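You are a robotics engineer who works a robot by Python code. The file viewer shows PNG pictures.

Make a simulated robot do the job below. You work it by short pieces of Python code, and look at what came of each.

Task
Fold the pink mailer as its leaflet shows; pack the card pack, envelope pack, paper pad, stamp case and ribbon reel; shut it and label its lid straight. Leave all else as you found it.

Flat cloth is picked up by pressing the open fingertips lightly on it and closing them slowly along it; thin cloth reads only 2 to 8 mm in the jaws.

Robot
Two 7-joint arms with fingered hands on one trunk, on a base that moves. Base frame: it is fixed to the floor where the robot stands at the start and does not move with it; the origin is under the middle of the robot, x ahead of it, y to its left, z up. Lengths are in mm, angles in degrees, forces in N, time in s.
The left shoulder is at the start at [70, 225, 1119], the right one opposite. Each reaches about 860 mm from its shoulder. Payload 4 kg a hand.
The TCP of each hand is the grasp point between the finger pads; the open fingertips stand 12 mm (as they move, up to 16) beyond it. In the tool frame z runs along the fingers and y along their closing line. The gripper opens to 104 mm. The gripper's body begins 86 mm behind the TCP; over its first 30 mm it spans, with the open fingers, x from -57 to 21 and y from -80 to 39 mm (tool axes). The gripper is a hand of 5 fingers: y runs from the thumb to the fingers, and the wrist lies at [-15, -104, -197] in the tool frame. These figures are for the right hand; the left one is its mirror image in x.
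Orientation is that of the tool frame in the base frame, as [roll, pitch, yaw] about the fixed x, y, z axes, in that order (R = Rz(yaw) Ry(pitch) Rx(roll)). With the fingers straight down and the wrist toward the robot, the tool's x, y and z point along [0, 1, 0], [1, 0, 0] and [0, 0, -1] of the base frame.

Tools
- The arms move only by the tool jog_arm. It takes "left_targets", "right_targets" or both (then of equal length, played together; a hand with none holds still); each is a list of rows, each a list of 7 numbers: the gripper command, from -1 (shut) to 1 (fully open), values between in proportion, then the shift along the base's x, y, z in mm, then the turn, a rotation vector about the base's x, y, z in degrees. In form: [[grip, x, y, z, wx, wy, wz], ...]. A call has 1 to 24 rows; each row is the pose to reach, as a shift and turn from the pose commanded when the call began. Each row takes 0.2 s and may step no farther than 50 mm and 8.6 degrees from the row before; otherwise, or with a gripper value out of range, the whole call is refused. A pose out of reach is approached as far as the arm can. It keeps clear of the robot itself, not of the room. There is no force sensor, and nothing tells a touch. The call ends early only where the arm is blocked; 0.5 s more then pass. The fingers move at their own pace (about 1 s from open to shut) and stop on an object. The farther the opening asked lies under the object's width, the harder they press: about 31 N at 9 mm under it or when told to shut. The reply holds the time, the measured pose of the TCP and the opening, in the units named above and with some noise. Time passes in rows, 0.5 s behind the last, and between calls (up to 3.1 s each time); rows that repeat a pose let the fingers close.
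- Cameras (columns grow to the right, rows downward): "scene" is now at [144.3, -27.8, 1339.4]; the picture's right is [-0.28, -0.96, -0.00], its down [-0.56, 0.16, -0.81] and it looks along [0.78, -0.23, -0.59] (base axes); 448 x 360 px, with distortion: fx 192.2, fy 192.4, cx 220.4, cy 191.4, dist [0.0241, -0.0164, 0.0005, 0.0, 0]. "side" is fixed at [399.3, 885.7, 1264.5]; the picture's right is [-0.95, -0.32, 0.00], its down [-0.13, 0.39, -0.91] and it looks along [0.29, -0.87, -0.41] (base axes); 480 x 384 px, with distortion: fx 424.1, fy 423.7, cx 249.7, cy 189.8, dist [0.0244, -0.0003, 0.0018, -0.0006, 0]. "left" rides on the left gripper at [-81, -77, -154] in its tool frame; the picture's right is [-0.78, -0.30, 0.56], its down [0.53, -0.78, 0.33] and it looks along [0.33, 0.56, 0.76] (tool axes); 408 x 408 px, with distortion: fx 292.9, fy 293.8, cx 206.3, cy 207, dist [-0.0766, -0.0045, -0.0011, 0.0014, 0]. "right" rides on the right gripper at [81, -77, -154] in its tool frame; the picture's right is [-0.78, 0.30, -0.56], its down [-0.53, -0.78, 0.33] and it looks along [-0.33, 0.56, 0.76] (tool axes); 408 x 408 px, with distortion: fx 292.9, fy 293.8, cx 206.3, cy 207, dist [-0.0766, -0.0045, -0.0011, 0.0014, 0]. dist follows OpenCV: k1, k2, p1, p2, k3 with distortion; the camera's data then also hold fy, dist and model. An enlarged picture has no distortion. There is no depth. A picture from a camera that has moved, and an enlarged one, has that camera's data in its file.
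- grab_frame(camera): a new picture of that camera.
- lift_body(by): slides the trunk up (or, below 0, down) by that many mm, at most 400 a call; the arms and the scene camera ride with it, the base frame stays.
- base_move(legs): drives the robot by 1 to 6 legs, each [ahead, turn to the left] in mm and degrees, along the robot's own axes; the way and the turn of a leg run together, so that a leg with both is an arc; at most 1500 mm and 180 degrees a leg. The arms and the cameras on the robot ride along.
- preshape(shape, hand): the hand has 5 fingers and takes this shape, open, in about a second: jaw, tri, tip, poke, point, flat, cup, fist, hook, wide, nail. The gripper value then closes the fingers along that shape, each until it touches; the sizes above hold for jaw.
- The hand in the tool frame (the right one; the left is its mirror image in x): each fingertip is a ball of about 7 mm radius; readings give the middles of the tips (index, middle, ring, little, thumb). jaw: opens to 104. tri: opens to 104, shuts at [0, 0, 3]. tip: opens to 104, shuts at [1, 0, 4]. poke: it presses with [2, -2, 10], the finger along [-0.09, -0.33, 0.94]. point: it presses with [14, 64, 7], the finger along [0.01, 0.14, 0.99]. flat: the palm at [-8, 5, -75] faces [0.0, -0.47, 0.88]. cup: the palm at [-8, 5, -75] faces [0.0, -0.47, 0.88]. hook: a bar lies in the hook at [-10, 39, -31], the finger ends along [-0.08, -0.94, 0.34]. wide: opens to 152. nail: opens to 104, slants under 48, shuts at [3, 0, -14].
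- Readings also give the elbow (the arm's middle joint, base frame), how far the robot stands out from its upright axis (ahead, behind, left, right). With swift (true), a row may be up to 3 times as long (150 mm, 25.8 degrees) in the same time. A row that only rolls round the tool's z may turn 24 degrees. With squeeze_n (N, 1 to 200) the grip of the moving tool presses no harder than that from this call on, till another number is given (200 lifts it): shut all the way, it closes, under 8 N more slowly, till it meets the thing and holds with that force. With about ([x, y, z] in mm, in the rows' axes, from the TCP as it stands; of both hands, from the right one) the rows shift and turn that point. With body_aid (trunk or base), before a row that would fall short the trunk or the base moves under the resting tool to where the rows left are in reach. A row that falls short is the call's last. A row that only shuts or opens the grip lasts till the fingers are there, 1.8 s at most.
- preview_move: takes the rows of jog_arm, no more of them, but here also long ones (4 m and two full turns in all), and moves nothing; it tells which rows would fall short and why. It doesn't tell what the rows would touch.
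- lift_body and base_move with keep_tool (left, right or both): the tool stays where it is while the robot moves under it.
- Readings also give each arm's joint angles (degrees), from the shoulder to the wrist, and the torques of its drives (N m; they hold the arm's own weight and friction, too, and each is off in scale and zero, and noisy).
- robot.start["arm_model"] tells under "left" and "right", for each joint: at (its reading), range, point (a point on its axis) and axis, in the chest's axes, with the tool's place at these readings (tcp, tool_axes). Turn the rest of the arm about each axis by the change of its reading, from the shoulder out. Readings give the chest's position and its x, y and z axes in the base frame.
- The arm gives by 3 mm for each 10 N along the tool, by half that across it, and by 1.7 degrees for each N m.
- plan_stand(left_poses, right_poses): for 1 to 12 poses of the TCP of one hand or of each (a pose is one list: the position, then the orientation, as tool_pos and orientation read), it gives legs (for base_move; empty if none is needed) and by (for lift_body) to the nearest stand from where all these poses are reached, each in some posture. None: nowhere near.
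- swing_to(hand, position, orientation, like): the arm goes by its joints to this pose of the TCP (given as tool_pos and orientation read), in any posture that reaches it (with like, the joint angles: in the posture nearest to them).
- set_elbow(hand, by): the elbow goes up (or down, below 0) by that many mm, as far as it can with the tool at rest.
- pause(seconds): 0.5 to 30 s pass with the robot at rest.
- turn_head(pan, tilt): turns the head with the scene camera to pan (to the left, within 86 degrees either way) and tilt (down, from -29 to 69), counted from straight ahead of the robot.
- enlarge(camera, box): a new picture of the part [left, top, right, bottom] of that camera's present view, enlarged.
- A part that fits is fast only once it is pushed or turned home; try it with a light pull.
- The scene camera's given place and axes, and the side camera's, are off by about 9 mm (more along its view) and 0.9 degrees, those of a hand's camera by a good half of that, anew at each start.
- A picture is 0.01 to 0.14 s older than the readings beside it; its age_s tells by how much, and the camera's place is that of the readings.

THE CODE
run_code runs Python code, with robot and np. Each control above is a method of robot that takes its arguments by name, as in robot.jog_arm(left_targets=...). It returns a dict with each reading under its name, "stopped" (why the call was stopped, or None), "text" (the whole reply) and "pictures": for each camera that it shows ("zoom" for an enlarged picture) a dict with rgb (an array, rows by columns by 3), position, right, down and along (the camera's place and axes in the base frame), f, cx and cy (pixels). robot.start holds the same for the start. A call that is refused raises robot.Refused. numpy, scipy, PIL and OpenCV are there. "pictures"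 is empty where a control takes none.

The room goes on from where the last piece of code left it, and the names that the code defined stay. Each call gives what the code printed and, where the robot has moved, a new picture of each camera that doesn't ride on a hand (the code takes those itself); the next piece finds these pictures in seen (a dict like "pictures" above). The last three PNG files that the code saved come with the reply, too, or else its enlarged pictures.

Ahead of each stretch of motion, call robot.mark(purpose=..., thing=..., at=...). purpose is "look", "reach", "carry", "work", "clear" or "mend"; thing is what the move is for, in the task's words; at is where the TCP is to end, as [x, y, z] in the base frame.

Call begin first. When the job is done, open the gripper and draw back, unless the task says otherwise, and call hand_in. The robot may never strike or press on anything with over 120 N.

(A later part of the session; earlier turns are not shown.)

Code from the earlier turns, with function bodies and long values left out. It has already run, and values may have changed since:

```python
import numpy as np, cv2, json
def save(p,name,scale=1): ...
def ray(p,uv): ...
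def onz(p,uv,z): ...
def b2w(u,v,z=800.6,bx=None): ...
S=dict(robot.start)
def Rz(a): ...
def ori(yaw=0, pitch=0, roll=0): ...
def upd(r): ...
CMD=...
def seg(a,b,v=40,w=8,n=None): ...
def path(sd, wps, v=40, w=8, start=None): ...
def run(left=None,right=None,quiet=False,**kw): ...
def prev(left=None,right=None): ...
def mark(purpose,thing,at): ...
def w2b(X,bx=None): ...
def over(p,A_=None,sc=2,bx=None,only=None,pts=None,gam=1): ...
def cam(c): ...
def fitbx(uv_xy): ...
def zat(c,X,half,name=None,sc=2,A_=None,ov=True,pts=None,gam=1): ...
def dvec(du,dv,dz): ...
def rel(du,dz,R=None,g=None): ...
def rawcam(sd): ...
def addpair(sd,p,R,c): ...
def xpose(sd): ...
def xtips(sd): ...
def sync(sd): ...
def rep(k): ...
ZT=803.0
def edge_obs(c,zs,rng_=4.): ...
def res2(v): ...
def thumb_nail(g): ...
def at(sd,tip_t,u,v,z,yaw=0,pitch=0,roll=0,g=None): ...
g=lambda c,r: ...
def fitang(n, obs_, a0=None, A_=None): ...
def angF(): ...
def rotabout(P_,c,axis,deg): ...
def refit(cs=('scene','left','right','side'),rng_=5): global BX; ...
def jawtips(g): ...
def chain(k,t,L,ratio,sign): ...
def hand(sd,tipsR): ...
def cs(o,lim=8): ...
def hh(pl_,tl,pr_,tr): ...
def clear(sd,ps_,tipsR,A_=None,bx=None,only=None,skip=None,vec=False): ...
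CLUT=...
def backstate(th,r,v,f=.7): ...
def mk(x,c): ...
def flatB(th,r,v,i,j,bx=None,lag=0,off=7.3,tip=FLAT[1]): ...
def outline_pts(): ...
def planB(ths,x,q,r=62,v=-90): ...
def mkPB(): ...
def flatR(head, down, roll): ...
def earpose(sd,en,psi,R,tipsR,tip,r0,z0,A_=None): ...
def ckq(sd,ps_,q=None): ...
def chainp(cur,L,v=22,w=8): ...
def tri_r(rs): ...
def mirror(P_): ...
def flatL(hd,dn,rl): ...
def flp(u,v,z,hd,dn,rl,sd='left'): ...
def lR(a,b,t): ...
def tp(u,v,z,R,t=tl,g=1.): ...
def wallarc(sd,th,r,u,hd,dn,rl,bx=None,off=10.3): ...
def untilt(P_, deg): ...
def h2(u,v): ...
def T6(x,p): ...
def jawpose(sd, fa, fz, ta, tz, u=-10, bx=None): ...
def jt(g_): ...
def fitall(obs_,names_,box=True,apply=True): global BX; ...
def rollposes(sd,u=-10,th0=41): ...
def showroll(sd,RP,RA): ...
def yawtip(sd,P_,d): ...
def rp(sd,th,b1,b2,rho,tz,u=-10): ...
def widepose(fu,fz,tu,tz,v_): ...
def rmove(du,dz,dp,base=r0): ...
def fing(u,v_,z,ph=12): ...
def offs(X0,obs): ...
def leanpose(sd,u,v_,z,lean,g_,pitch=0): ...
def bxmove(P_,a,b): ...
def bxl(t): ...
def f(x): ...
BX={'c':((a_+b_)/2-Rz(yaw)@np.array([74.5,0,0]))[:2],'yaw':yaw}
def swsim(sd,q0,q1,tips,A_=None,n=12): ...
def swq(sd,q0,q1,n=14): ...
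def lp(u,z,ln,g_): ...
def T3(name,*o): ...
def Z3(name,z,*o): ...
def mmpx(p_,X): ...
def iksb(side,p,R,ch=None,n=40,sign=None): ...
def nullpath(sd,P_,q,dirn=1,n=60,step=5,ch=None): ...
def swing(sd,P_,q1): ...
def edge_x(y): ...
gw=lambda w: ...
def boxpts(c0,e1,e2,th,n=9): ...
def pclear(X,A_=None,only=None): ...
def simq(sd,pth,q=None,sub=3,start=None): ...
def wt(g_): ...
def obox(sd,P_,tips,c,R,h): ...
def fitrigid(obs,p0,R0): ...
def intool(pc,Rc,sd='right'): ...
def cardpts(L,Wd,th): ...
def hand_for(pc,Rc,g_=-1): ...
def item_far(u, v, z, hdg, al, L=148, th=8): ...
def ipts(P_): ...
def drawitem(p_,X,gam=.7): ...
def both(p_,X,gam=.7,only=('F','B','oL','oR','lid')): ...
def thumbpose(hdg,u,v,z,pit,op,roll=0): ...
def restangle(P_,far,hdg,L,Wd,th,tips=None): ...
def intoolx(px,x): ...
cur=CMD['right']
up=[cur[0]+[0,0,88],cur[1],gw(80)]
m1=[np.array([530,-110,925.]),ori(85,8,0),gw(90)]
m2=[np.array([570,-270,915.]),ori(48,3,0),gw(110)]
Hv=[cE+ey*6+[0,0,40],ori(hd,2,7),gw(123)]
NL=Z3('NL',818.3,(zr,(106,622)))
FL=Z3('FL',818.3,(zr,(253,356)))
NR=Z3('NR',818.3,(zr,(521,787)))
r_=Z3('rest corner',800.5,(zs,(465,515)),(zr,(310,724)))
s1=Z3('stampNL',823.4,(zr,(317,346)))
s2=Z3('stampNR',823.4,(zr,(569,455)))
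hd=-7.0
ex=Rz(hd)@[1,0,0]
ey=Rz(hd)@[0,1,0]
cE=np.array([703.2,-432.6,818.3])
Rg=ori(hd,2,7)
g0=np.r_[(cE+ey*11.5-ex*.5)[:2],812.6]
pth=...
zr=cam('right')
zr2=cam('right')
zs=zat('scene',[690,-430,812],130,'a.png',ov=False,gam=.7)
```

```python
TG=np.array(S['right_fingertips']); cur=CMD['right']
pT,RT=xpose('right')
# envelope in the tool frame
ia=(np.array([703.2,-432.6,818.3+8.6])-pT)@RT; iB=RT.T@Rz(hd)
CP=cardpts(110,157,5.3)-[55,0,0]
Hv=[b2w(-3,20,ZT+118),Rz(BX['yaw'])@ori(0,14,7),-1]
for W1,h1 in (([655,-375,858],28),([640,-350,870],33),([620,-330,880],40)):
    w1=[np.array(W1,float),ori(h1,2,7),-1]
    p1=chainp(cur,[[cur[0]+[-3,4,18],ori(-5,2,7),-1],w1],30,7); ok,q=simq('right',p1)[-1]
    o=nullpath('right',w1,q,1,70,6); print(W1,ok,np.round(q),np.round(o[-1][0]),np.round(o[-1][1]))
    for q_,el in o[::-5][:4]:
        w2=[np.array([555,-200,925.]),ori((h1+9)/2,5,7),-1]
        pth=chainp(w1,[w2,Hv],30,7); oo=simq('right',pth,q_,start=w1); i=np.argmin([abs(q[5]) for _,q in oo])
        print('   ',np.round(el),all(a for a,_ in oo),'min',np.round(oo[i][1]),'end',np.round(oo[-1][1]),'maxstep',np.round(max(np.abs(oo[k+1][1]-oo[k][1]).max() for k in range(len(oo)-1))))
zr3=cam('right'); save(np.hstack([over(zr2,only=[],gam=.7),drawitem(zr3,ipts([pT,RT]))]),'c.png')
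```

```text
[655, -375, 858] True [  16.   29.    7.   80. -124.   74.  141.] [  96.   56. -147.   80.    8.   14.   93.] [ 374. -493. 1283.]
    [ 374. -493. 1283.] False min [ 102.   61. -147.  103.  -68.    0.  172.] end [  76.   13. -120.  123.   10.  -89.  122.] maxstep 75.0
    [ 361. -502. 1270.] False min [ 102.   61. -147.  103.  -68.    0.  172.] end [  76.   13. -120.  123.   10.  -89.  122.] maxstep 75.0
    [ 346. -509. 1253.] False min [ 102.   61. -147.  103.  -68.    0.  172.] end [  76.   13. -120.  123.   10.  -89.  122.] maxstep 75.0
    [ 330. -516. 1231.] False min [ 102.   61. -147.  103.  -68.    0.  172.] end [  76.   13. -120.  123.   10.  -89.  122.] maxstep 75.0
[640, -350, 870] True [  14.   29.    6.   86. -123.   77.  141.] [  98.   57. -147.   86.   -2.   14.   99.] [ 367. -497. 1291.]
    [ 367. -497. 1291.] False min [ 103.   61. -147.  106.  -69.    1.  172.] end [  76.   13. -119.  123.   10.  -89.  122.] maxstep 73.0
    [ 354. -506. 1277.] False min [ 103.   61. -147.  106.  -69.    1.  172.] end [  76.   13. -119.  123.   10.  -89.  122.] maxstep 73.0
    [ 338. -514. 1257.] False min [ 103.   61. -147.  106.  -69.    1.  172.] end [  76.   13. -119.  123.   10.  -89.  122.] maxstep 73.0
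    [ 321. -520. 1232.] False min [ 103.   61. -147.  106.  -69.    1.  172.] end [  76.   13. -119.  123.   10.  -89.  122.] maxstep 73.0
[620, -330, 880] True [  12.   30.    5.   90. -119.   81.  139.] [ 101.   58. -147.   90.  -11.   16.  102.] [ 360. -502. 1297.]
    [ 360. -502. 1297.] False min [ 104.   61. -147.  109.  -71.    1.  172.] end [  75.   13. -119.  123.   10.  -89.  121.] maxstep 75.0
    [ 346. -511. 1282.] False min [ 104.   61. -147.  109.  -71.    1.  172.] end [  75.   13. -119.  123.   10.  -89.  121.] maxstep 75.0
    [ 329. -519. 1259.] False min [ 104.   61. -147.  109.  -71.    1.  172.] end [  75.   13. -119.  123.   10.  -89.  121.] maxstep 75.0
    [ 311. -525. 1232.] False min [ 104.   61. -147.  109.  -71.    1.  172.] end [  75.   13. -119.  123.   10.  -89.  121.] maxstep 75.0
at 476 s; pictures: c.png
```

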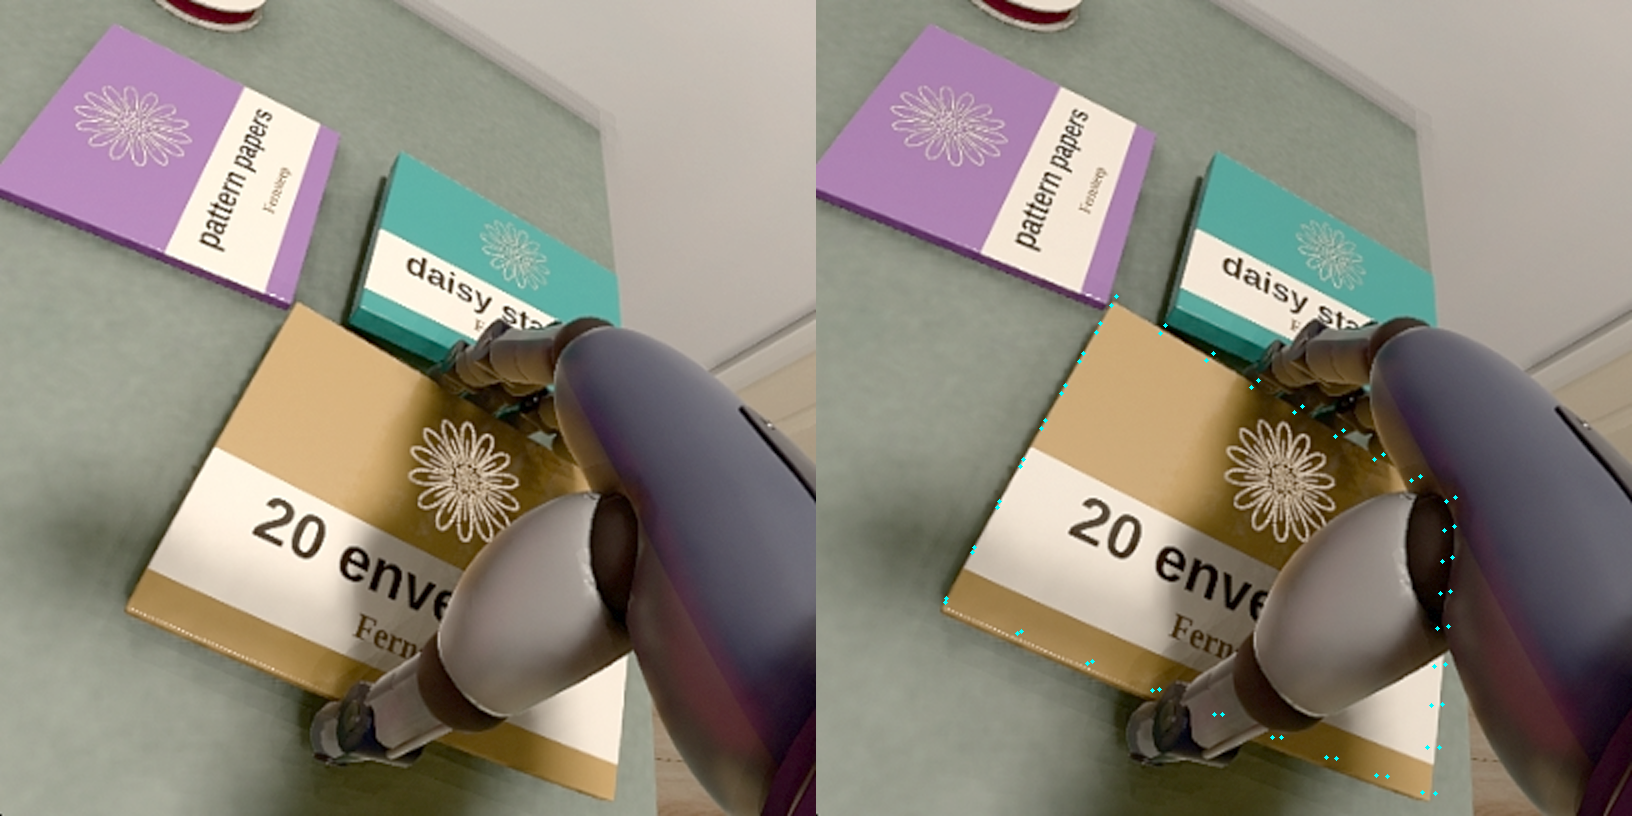

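```python
for W1,h1 in (([675,-395,842],22),([660,-375,845],26)):
    w1=[np.array(W1,float),ori(h1,1,7),-1]
    p1=chainp(cur,[[cur[0]+[-3,4,13],ori(-5,2,7),-1],w1],30,7); ok,q=simq('right',p1)[-1]
    o=nullpath('right',w1,q,1,70,6); print(W1,ok,np.round(q),np.round(o[-1][0]),np.round(o[-1][1]))
    for q_,el in o[::-4][:3]:
      for W2,h2_ in (([615,-310,850],9),([600,-280,860],9)):
        w2=[np.array(W2,float),ori(h2_,0,7),-1]; w3=[np.array([545,-215,915.]),ori(9,3,7),-1]
        pth=chainp(w1,[w2,w3,Hv],30,7); oo=simq('right',pth,q_,start=w1); i=np.argmin([abs(q[5]) for _,q in oo])
        print('   ',np.round(el),W2,all(a for a,_ in oo),'min',np.round(oo[i][1]),'end',np.round(oo[-1][1]),'maxstep',np.round(max(np.abs(oo[k+1][1]-oo[k][1]).max() for k in range(len(oo)-1))))
```

```text
[675, -395, 842] True [  19.   29.    7.   73. -128.   70.  143.] [  92.   52. -147.   73.   15.   14.   93.] [ 389. -481. 1271.]
    [ 389. -481. 1271.] [615, -310, 850] True min [  95.   56. -146.   89.   16.   -2.   94.] end [  75.   13. -118.  123.    9.  -89.  120.] maxstep 8.0
    [ 389. -481. 1271.] [600, -280, 860] True min [  96.   55. -147.   89.   14.   -2.   96.] end [  75.   13. -119.  123.   10.  -89.  121.] maxstep 8.0
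    [ 380. -487. 1263.] [615, -310, 850] True min [  96.   55. -147.   89.    3.   -2.  108.] end [  78.   11. -122.  123.   11.  -88.  125.] maxstep 8.0
    [ 380. -487. 1263.] [600, -280, 860] True min [  96.   55. -147.   89.    8.   -2.  102.] end [  77.   12. -121.  123.   11.  -89.  123.] maxstep 8.0
    [ 369. -494. 1252.] [615, -310, 850] True min [  96.   55. -147.   89.    1.   -2.  110.] end [  78.   11. -122.  123.   11.  -88.  125.] maxstep 18.0
    [ 369. -494. 1252.] [600, -280, 860] True min [  96.   55. -147.   89.    8.   -2.  102.] end [  77.   12. -121.  123.   11.  -89.  123.] maxstep 25.0
[660, -375, 845] True [  16.   29.    6.   78. -126.   72.  142.] [  94.   53. -147.   78.   12.   13.   92.] [ 384. -485. 1276.]
    [ 384. -485. 1276.] [615, -310, 850] True min [  95.   55. -147.   87.   12.    3.   95.] end [  75.   13. -119.  123.   10.  -89.  121.] maxstep 11.0
    [ 384. -485. 1276.] [600, -280, 860] True min [  96.   55. -147.   87.    9.    4.   97.] end [  76.   13. -120.  123.   10.  -89.  122.] maxstep 9.0
    [ 375. -492. 1268.] [615, -310, 850] True min [  95.   56. -146.   87.   -2.    2.  108.] end [  78.   11. -122.  123.   11.  -89.  124.] maxstep 10.0
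    [ 375. -492. 1268.] [600, -280, 860] True min [  95.   56. -146.   87.   -2.    3.  108.] end [  76.   13. -120.  123.   10.  -89.  122.] maxstep 15.0
    [ 364. -498. 1257.] [615, -310, 850] True min [  94.   56. -144.   87.  -20.    3.  126.] end [  78.   11. -122.  123.   11.  -89.  124.] maxstep 28.0
    [ 364. -498. 1257.] [600, -280, 860] True min [  94.   56. -144.   87.  -21.    4.  125.] end [  76.   13. -120.  123.   10.  -89.  122.] maxstep 33.0
at 476 s; pictures: none, as the robot has not moved
```

```python
w1=[np.array([672,-392,842.]),ori(23,1,7),-1]
p1=chainp(cur,[[cur[0]+[-3,4,12],ori(-5,2,7),-1],w1],30,7)
mark('carry','envelope pack',w1[0])
run(right=p1)
upd(robot.set_elbow(hand='right',by=300)); rep('right'); print(S['right_elbow'],S['right_fingertips'])
w2=[np.array([610,-300,850.]),ori(9,0,7),-1]; w3=[np.array([545,-215,915.]),ori(9,3,7),-1]
pth=chainp(w1,[w2,w3,Hv],32,7)
for P_,(ok,q) in zip(pth,simq('right',pth)): print(np.round(P_[0]),ok,np.round(q),cs(clear('right',P_,TG),25),'|',cs(pclear(ipts(P_)),25))
prev(right=pth)
zr3=cam('right'); save(np.hstack([over(zr2,only=[],gam=.7),over(zr3,only=[],gam=.7)]),'c.png')
```

```text
right t 478.1 pos [ 670.51 -390.91  841.98] err(box) [-1.3   1.31 -0.02] rot err [-0.02 -0.17  0.27] gap 111.2 q [  19.   29.    7.   74. -127.   71.  142.]
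right t 481.2 pos [ 670.92 -391.18  842.31] err(box) [-0.94  0.97  0.31] rot err [ 0.07 -0.16  0.09] gap 112.1 q [  71.   61. -109.   74.  -54.   20.  142.]
[339.6, -507.1, 1216.9] [[6.0, 62.5, -0.3], [-11.5, 60.6, 2.8], [-27.8, 61.4, -0.7], [-42.7, 56.0, -18.0], [-0.1, -60.2, -0.4]]
[ 656. -369.  844.] True [  82.   61. -125.   82.  -64.   10.  162.] things:14(middletip) | 
[ 641. -346.  846.] True [  95.   55. -147.   90.   -3.   -3.  113.] things:17(middletip) | 
[ 626. -323.  848.] True [  96.   55. -147.   97.    6.  -12.  108.] things:21(ringtip) | 
[ 610. -300.  850.] True [  96.   55. -146.  103.    7.  -20.  109.]  | 
[ 594. -279.  866.] True [  98.   56. -147.  110.    8.  -26.  109.]  | 
[ 578. -258.  882.] True [ 100.   57. -147.  116.    8.  -31.  109.]  | 
[ 561. -236.  899.] True [ 101.   57. -146.  122.    8.  -37.  109.]  | 
[ 545. -215.  915.] True [ 102.   56. -145.  128.    8.  -43.  110.]  | 
[ 541. -187.  916.] True [  98.   52. -142.  129.    7.  -49.  114.]  | 
[ 537. -159.  916.] True [  95.   48. -139.  131.    6.  -55.  117.] fR:19(index) | 
[ 533. -130.  917.] True [  92.   43. -136.  131.    6.  -61.  119.] fR:16(middletip) | 
[ 530. -102.  918.] True [  89.   37. -133.  131.    7.  -67.  121.] fR:16(ringtip) oR:25(thumbtip) sR:23(thumbtip) | 
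[526. -74. 918.] True [  87.   32. -131.  130.    8.  -72.  123.] lid:22(middletip) fR:21(ringtip) | 
[522. -46. 919.] True [  85.   26. -129.  129.    9.  -77.  124.] lid:22(middletip) | 
[518. -17. 920.] True [  83.   21. -126.  127.   10.  -81.  125.] F:25(thumbtip) lid:23(middletip) | 
[514.  11. 920.] True [  81.   16. -124.  125.   11.  -85.  125.] F:25(thumbtip) lid:23(middletip) | 
[510.  39. 921.] True [  79.   11. -123.  122.   12.  -88.  126.] F:24(thumbtip) lid:23(middletip) | 
every row is in reach
at 481 s; pictures: scene, side, c.png
```

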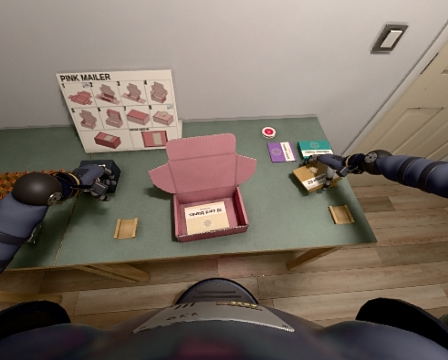

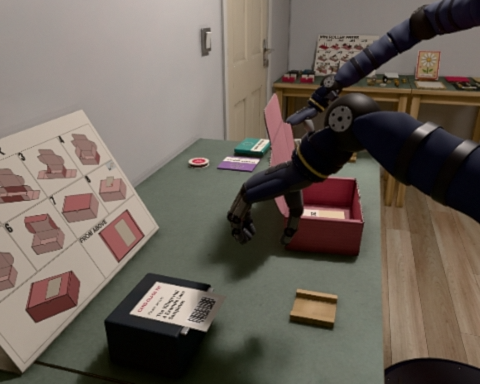

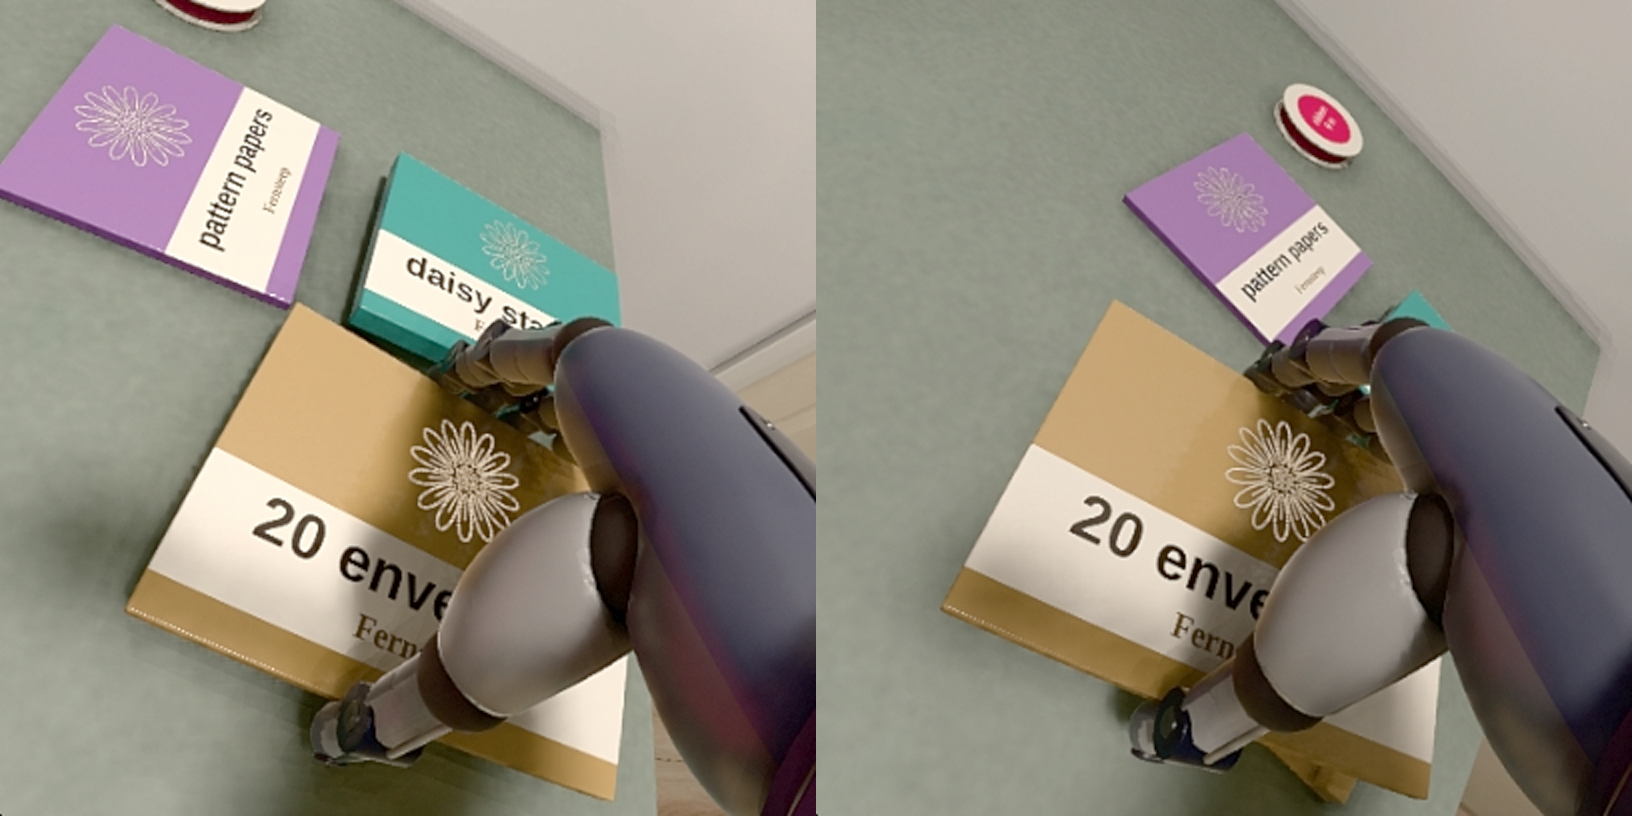

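```python
upd(robot.set_elbow(hand='right',by=50)); print(S['right_joint angles'],S['right_elbow'])
oo=simq('right',pth); print([np.round(q[4:]).tolist() for _,q in oo[:4]],all(a for a,_ in oo))
if prev(right=pth):
    mark('carry','envelope pack',Hv[0])
    run(right=pth); print(S['right_fingertips'])
    P_=list(xpose('right'))
    zr=cam('right'); save(both(zr,ipts(P_)),'c.png')
    zs=zat('scene',b2w(0,0,870),170); save(both(zs,ipts(P_),1),'a.png')
    zd=zat('side',b2w(0,10,900),110); save(both(zd,ipts(P_)),'b.png')
```

```text
[90.3, 53.9, -142.6, 73.9, 4.6, 13.8, 99.9] [383.5, -487.1, 1265.4]
[[5.0, 5.0, 103.0], [7.0, -3.0, 104.0], [9.0, -12.0, 105.0], [10.0, -20.0, 107.0]] True
every row is in reach
right t 486.6 pos [510.9   38.49 922.94] err(box) [ 0.34 -0.56  1.94] rot err [0.09 0.16 0.23] gap 110.9 q [  66.   18. -110.  123.    5.  -90.  110.]
[[6.1, 61.8, 0.0], [-11.1, 61.1, 3.9], [-28.0, 60.8, 0.5], [-42.7, 56.0, -18.0], [3.1, -60.0, 1.3]]
at 487 s; pictures: scene, side, c.png, a.png, b.png
```

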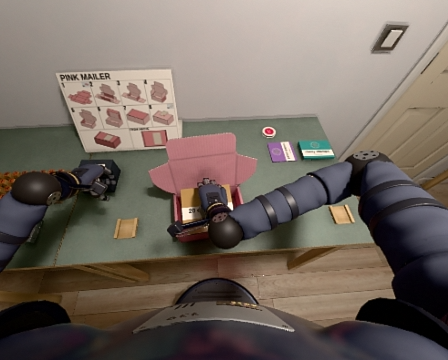

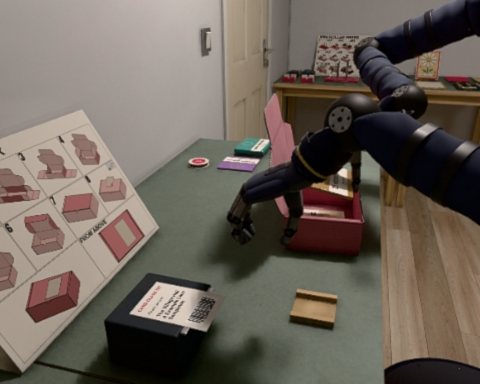

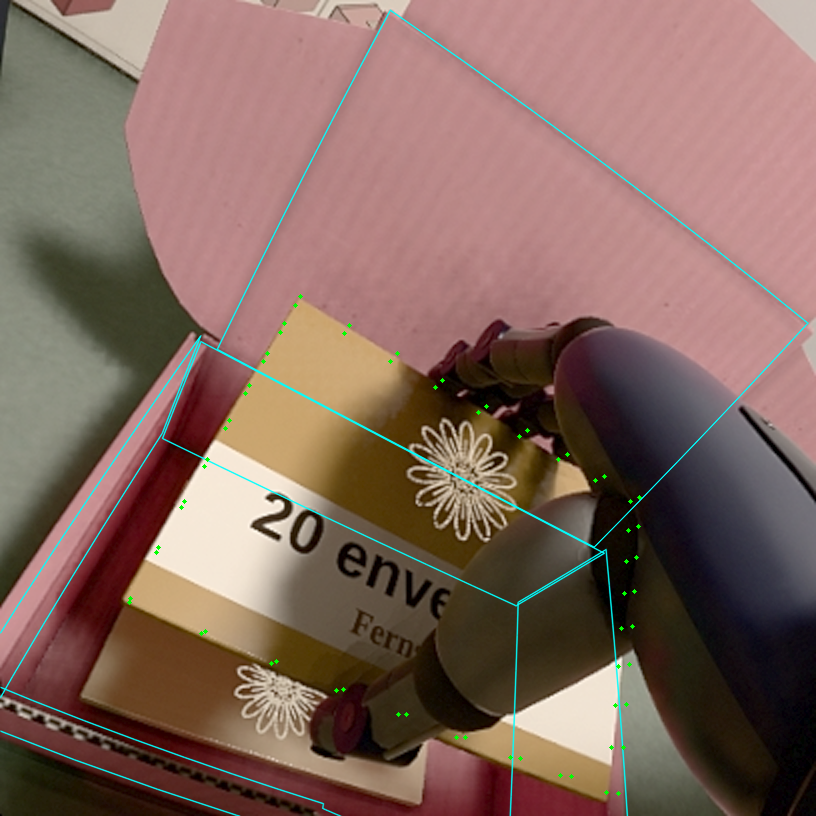

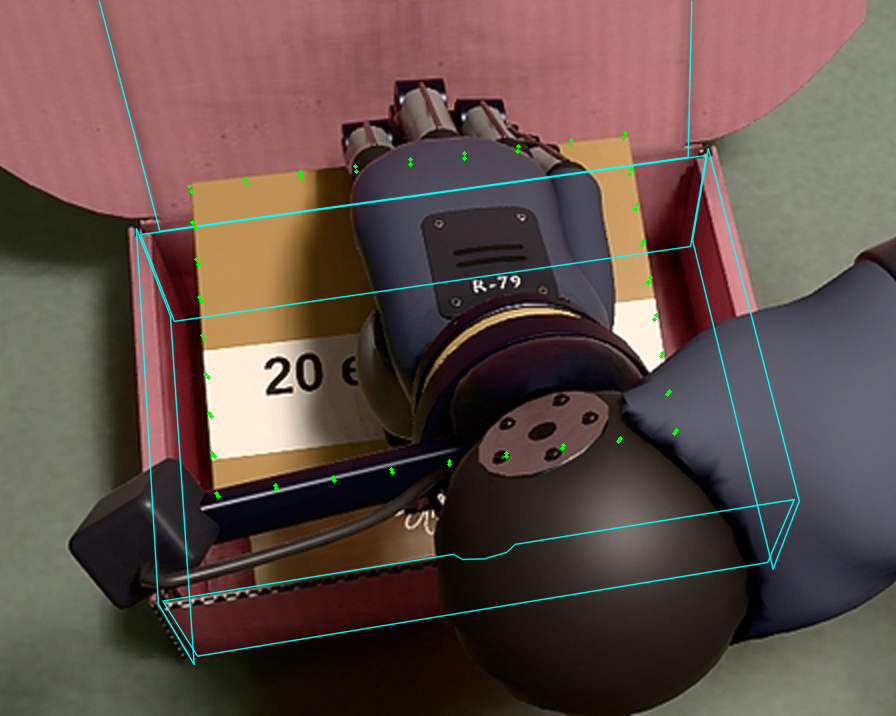

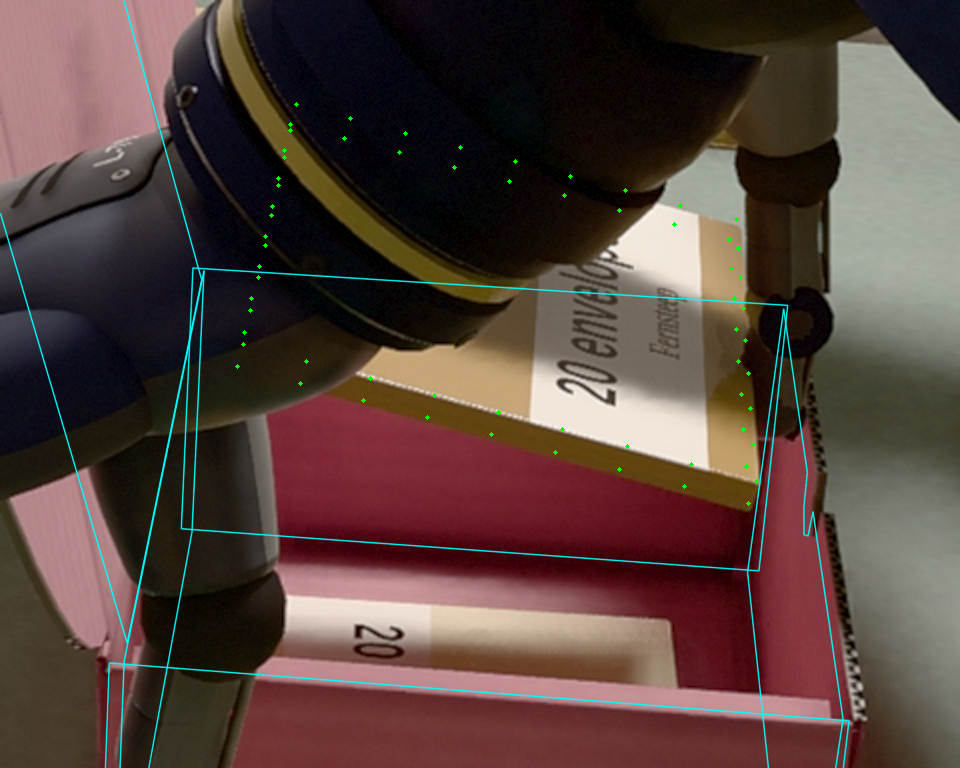

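```python
def onv(p_,px,v0):
    o,d=ray(p_,h2(*px)); ob=w2b(o); db=w2b(o+d)-ob; return ob+db*(v0-ob[1])/db[1]
tt=w2b(xtips('right')); print(np.round(tt,1), np.round(w2b(xpose('right')[0]),1))
for nm,px,v0 in (('IP outer',(833,322),20),('IP centre',(795,322),29),('MCP outer',(840,170),16),('base outer',(836,80),13),('nail',(803,425),22),('F inner notch',(826,520),11),('F inner left',(852,718),113),('F outer left',(866,718),113),('B inner left',(122,655),113)):
    print(nm,np.round(onv(zd,px,v0),1))
for px in ((10,704),(170,768),(300,808)): print('F top (hand cam)',np.round(w2b(onz(zr,h2(*px),ZT+74)),1))
for px in ((218,343),): print('lid crease (hand cam)',np.round(w2b(onz(zr,h2(*px),ZT+74)),1))
pT,RT=xpose('right')
zz=zat('right',pT+RT@[0,66,-25],40,'c.png',ov=False,gam=.5)
zz2=zat('scene',pT+RT@[-10,66,-25],45,'a.png',ov=False,gam=.7)
```

```text
[[ 57.3  23.9 135.4]
 [ 57.6   7.3 129.3]
 [ 56.6  -9.9 130.4]
 [ 47.6 -26.6 145.3]
 [-60.6  24.2 104.8]] [ -2.7  19.4 119.9]
IP outer [-73.8  20.  123.8]
IP centre [-64.8  29.  126.9]
MCP outer [-72.   16.  158.1]
base outer [-69.4  13.  177.6]
nail [-69.6  22.   99.5]
F inner notch [-78.1  11.   71.6]
F inner left [-76.8 113.   73.8]
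F outer left [-79.6 113.   74.1]
B inner left [ 73.4 113.   75.3]
F top (hand cam) [-78.  102.7  74. ]
F top (hand cam) [-78.9  57.4  74. ]
F top (hand cam) [-78.1  17.9  74. ]
lid crease (hand cam) [ 77.  106.5  74. ]
at 487 s; pictures: c.png, a.png
```

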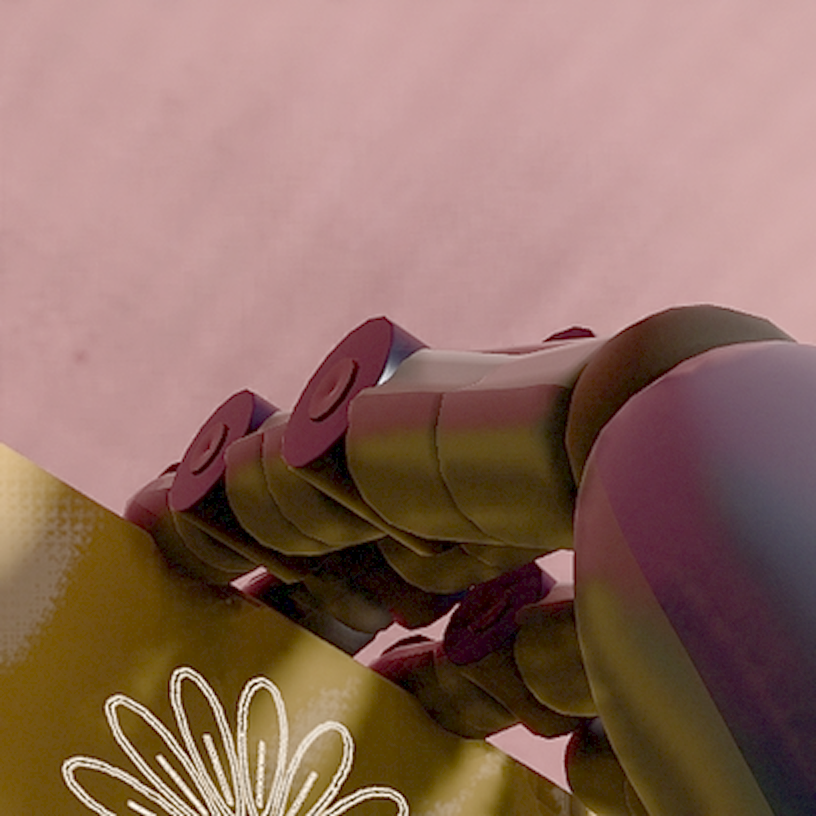

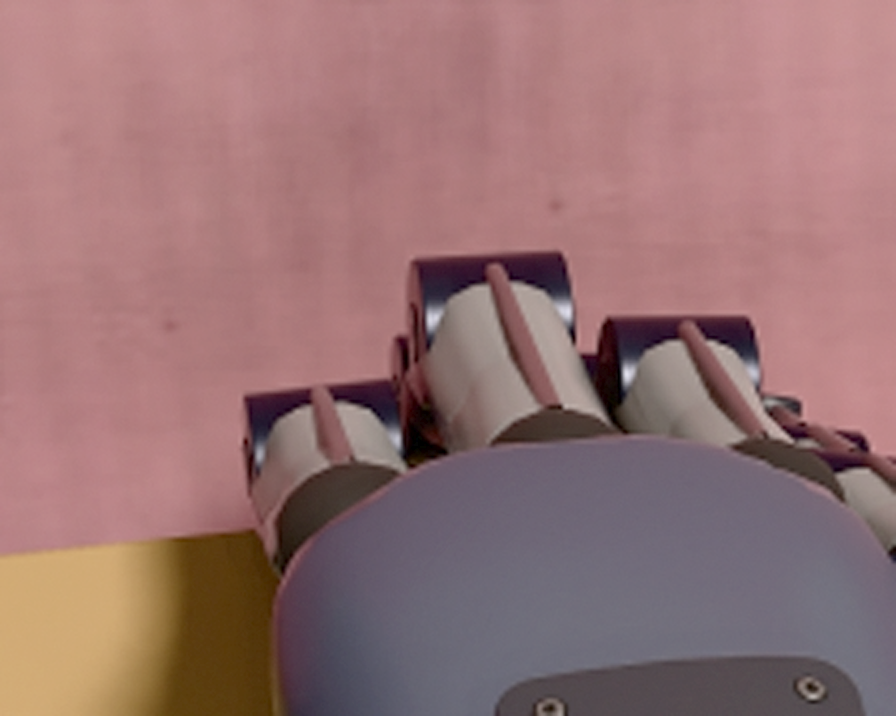

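```python
Rp=Rz(BX['yaw'])@ori(0,13,7)
d1=[b2w(-1.6,20,ZT+85),Rp,-1]; d2=[b2w(-1.2,20,ZT+36),Rp,-1]; d3=[b2w(-1.2,20,ZT+23.5),Rp,-1]
pth=chainp(CMD['right'],[d1,d2],18)+seg(d2,d3,7)
mark('carry','envelope pack',d3[0])
run(right=pth); print(S['right_fingertips'],np.round(w2b(xtips('right')),1))
zr=cam('right')
run(right=[[d3[0]+dvec(1,0,0),Rp,gw(117)]]*3,squeeze_n=200); print(S['right_fingertips'],np.round(w2b(xtips('right')),1))
zr2=cam('right'); save(np.hstack([over(zr,only=[],gam=.6),over(zr2,only=[],gam=.6)]),'c.png')
zs=zat('scene',b2w(0,0,840),170,'a.png',ov=False,gam=.8)
```

```text
right t 488.5 pos [512.58  39.53 827.11] err(box) [0.36 0.22 0.61] rot err [ 0.2  -0.01  0.19] gap 111.1 q [  59.   16. -117.  109.   -4.  -80.  116.]
[[5.2, 60.7, 1.4], [-11.1, 61.1, 3.9], [-28.0, 60.8, 0.5], [-42.7, 56.0, -18.0], [0.8, -60.5, 1.1]] [[ 58.6  24.   37. ]
 [ 59.6   8.2  32.6]
 [ 58.6  -9.   33.7]
 [ 49.8 -25.8  48.7]
 [-59.5  22.7   9.6]]
right t 489.4 pos [513.59  40.18 828.26] err(box) [0.46 0.7  1.76] rot err [ 0.18 -0.13  0.09] gap 116.1 q [  59.   16. -117.  109.   -4.  -80.  116.]
[[5.9, 62.9, 0.0], [-10.9, 63.9, 1.0], [-27.8, 63.2, -2.2], [-43.3, 57.9, -19.0], [1.1, -62.9, -0.7]] [[ 61.5  24.9  40.2]
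 [ 62.7   8.3  37.4]
 [ 61.4  -8.8  38.2]
 [ 52.4 -26.1  51.3]
 [-61.2  23.4  11.9]]
at 489 s; pictures: scene, side, c.png, a.png
```

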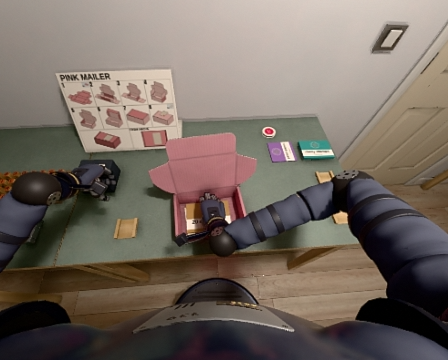

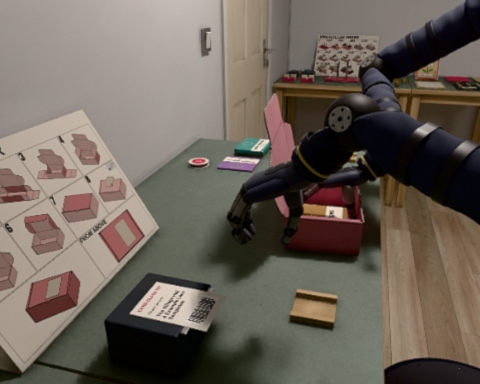

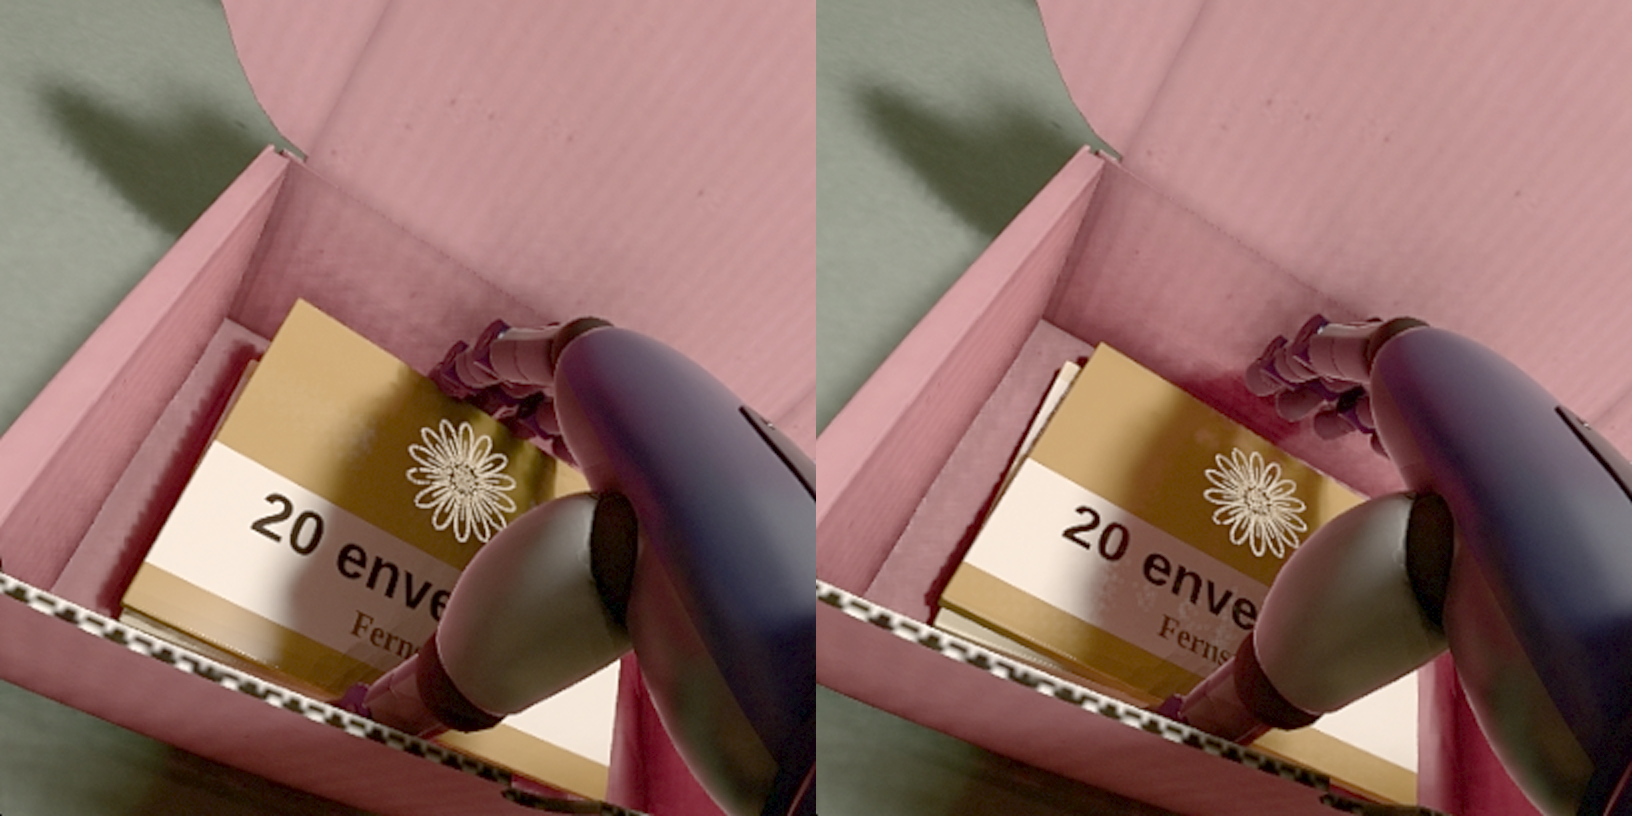

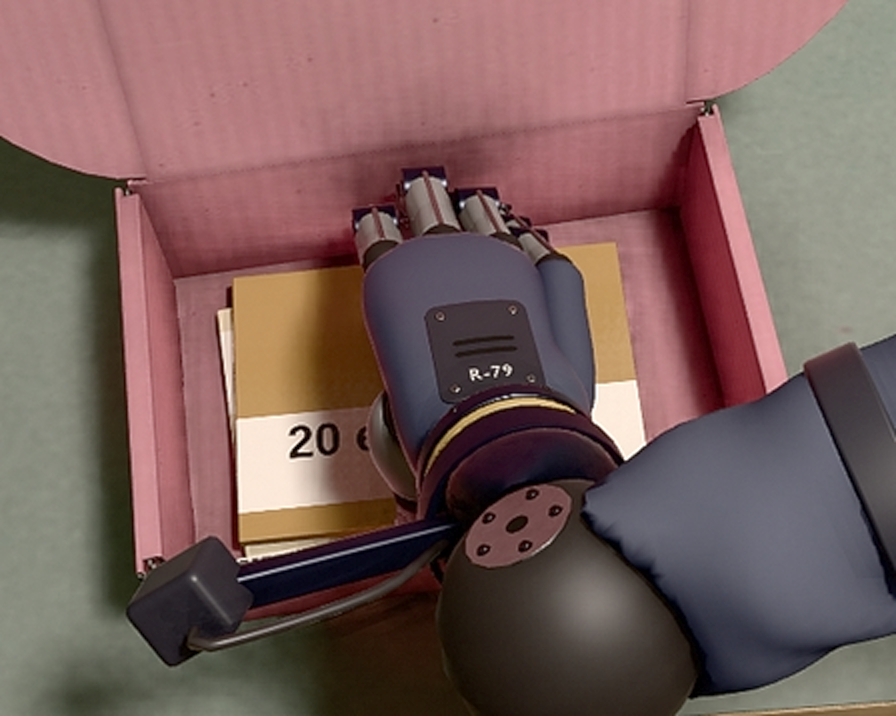

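```python
CLUT[1]=(644,718,-497,-423,813)
cur=CMD['right']
u1=[cur[0]+[0,0,13],cur[1],gw(116)]; u2=[cur[0]+[0,0,30],cur[1],gw(104)]; u3=[cur[0]+dvec(-3,-8,88),cur[1],gw(100)]
hd=4.2; ex=Rz(hd)@[1,0,0]; ey=Rz(hd)@[0,1,0]; cP=np.array([837.2,-302.9,805.])
Hv=[cP+ey*10+[0,0,35],ori(hd,0,7),gw(128)]
m1=[np.array([535,-150,920.]),ori(8,6,7),gw(105)]; m2=[np.array([610,-255,905.]),ori(6,2,7),gw(120)]
pth=[u1,u2]+chainp(u2,[u3],30)+chainp(u3,[m1,m2,Hv],46,8)
for P_,(ok,q) in zip(pth,simq('right',pth)): print(np.round(P_[0]),ok,np.round(q),cs(clear('right',P_,wt(P_[2])),20))
G=[cP+ey*10+[0,0,3],Hv[1],Hv[2]]
prev(right=pth+[G])
```

```text
[513.  39. 840.] True [  60.   16. -116.  111.   -2.  -82.  115.] table:17(thumbtip) base:14(thumbtip) F:8(thumbtip) B:7(middle) lid:9(middle)
[513.  39. 856.] True [  61.   16. -115.  114.   -0.  -83.  114.] F:9(thumbtip) B:7(middletip) lid:7(middle)
[512.  35. 886.] True [  64.   17. -113.  118.    2.  -86.  112.] F:9(thumbtip) B:16(middletip) lid:14(middletip)
[512.  31. 914.] True [  67.   18. -111.  123.    6.  -88.  111.] 
[517. -14. 916.] True [  69.   27. -112.  127.    6.  -83.  110.] 
[523. -59. 917.] True [  72.   36. -114.  130.    7.  -77.  108.] 
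[ 529. -105.  919.] True [  74.   46. -115.  132.    8.  -69.  105.] fR:19(ringtip)
[ 535. -150.  920.] True [  78.   54. -117.  132.   10.  -61.  101.] 
[ 560. -185.  915.] True [  81.   59. -118.  127.   15.  -52.   97.] 
[ 585. -220.  910.] True [  84.   61. -120.  121.   20.  -44.   91.] 
[ 610. -255.  905.] True [  87.   63. -122.  114.   28.  -37.   85.] 
[ 648. -261.  894.] True [  87.   58. -123.  105.   32.  -32.   82.] 
[ 685. -268.  883.] True [  88.   52. -125.   95.   39.  -27.   79.] 
[ 723. -274.  872.] True [  88.   46. -128.   85.   47.  -21.   74.] 
[ 761. -280.  862.] True [  90.   37. -136.   72.   63.  -12.   66.] 
[ 799. -287.  851.] True [  85.   32. -134.   58.  103.  -12.   27.] 
[ 836. -293.  840.] True [  74.   27. -114.   37.  115.  -22.    0.] 
every row is in reach
at 489 s; pictures: scene, side
```

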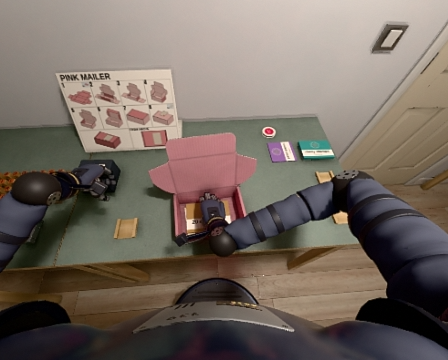

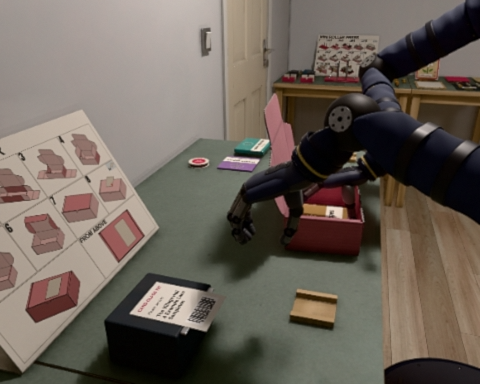

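```python
mark('clear','envelope pack',u3[0])
run(right=pth[:4],quiet=True) if False else None
mark('reach','paper pad',Hv[0])
run(right=pth[:11])
upd(robot.set_elbow(hand='right',by=1060-S['right_elbow'][2])); print(S['right_joint angles'],S['right_elbow'])
p2=pth[11:]
print([np.round(q).tolist() for _,q in simq('right',p2+[G])][-2:])
if prev(right=p2+[G]):
    run(right=p2); print(S['right_fingertips'])
zr=cam('right'); save(over(zr,only=[],gam=.7),'c.png')
zs2=zat('scene',b2w(0,0,840),170,'b.png',ov=False)
```

```text
right t 492.1 pos [ 607.97 -253.72  905.18] err(box) [-1.81  1.58  0.18] rot err [ 0.39  0.21 -0.08] gap 114.6 q [  88.   63. -123.  114.   28.  -36.   85.]
[11.9, 48.7, -25.9, 114.5, 34.9, -61.3, 34.5] [240.1, -467.6, 1060.4]
[[52.0, 21.0, -34.0, 37.0, 50.0, -45.0, -5.0], [53.0, 17.0, -33.0, 25.0, 53.0, -39.0, -14.0]]
every row is in reach
right t 496.5 pos [ 834.31 -293.42  838.59] err(box) [-2.21 -0.16 -1.41] rot err [ 0.01  0.21 -0.05] gap 127.4 q [ 51.  21. -34.  37.  49. -45.  -5.]
[[6.0, 69.5, -3.6], [-11.2, 71.3, -3.9], [-28.1, 71.1, -7.0], [-43.7, 67.4, -27.4], [0.5, -71.8, -4.9]]
at 496 s; pictures: scene, side, c.png, b.png
```

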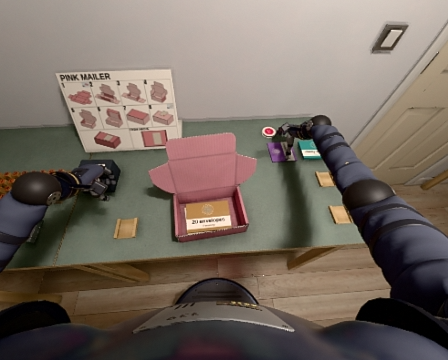

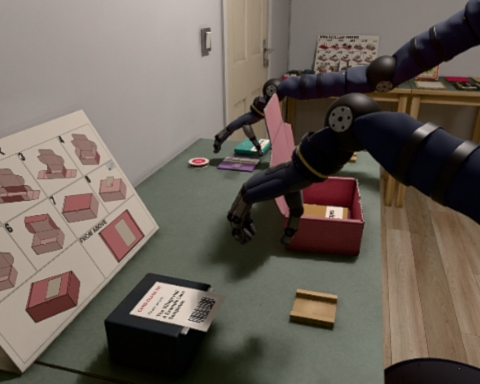

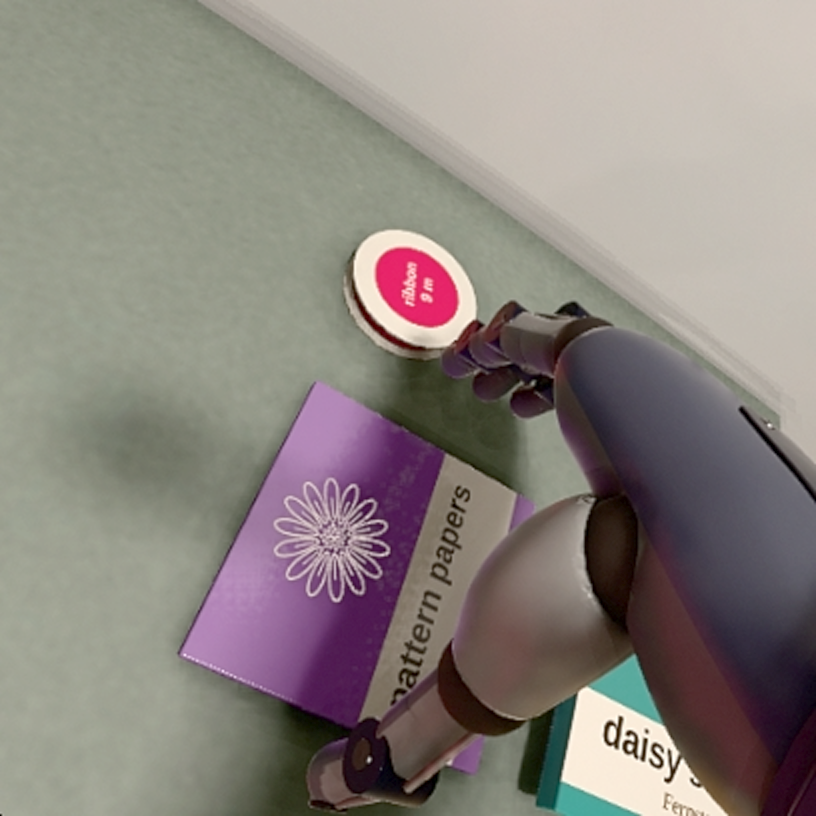

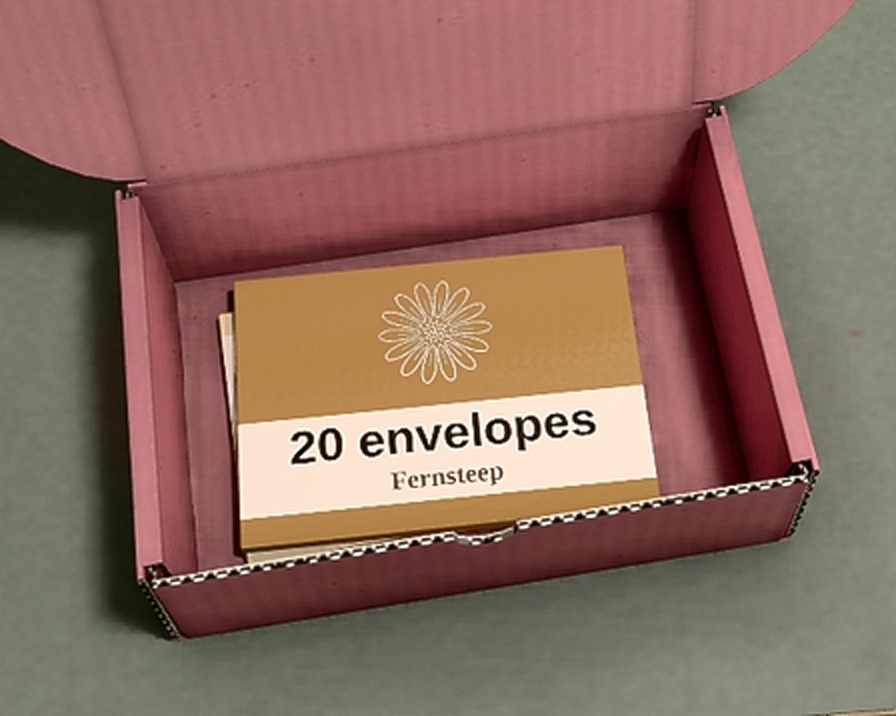

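```python
NL=Z3('NL',805,(zr,(181,654)));FL=Z3('FL',805,(zr,(316,382)));NR=Z3('NR',805,(zr,(475,773)))
print(np.linalg.norm(FL-NL),np.linalg.norm(NR-NL),np.degrees(np.arctan2(*(FL-NL)[1::-1])),np.degrees(np.arctan2(*(NR-NL)[1::-1]))+90,(FL+NR)/2)
rc=Z3('reel',812.7,(zr,(416,287)))
cP=(FL+NR)/2; hd=4.2
Rg=ori(hd,-1,6)
g0=np.r_[(cP+ey*11+ex*.5)[:2],807.2]
g1=np.array([478,-285,806.8])
pth=[[g0+[0,0,16],Rg,gw(128)],[g0+[0,0,4],Rg,gw(128)],[g0,Rg,gw(128)],[g0-ex*6,Rg,gw(128)],[g0-ex*16,Rg,gw(128)]]
pth+=seg(pth[-1],[g1+ex*15,Rg,gw(128)],26)+[[g1+ex*4,Rg,gw(128)],[g1,Rg,gw(128)]]
print(len(pth),np.round(simq('right',pth)[-1][1]),np.round((np.array(S['right_fingertips'])@Rg.T)[:,2]+807,1))
if prev(right=pth):
    mark('carry','paper pad',g1)
    run(right=pth); print(np.round(xtips('right'),1))
zr=cam('right'); save(over(zr,only=[],gam=.7),'c.png')
zs=zat('scene',[480,-295,808],150,'a.png',ov=False)
```

```text
NL [array([ 774. , -251.8])]
FL [array([ 882.8, -244. ])]
NR [array([ 781.5, -360.6])]
109.12464164476927 109.10101638675157 4.094654438029327 3.9768456114324806 [ 832.17 -302.32  805.  ]
reel [array([ 950.9, -259.4])]
20 [-19.  53. -19. 120.  20. -45.  41.] [810.  808.5 809.8 828.5 813.2]
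every row is in reach
right t 500.7 pos [ 479.02 -284.71  808.3 ] err(box) [1.05 0.13 1.5 ] rot err [ 0.02 -0.09 -0.21] gap 127.8 q [-20.  54. -18. 120.  20. -45.  42.]
[[ 548.  -274.2  811.4]
 [ 551.  -291.1  809.9]
 [ 552.5 -307.   811.2]
 [ 551.  -325.5  830.3]
 [ 407.5 -289.9  814.4]]
at 501 s; pictures: scene, side, c.png, a.png
```

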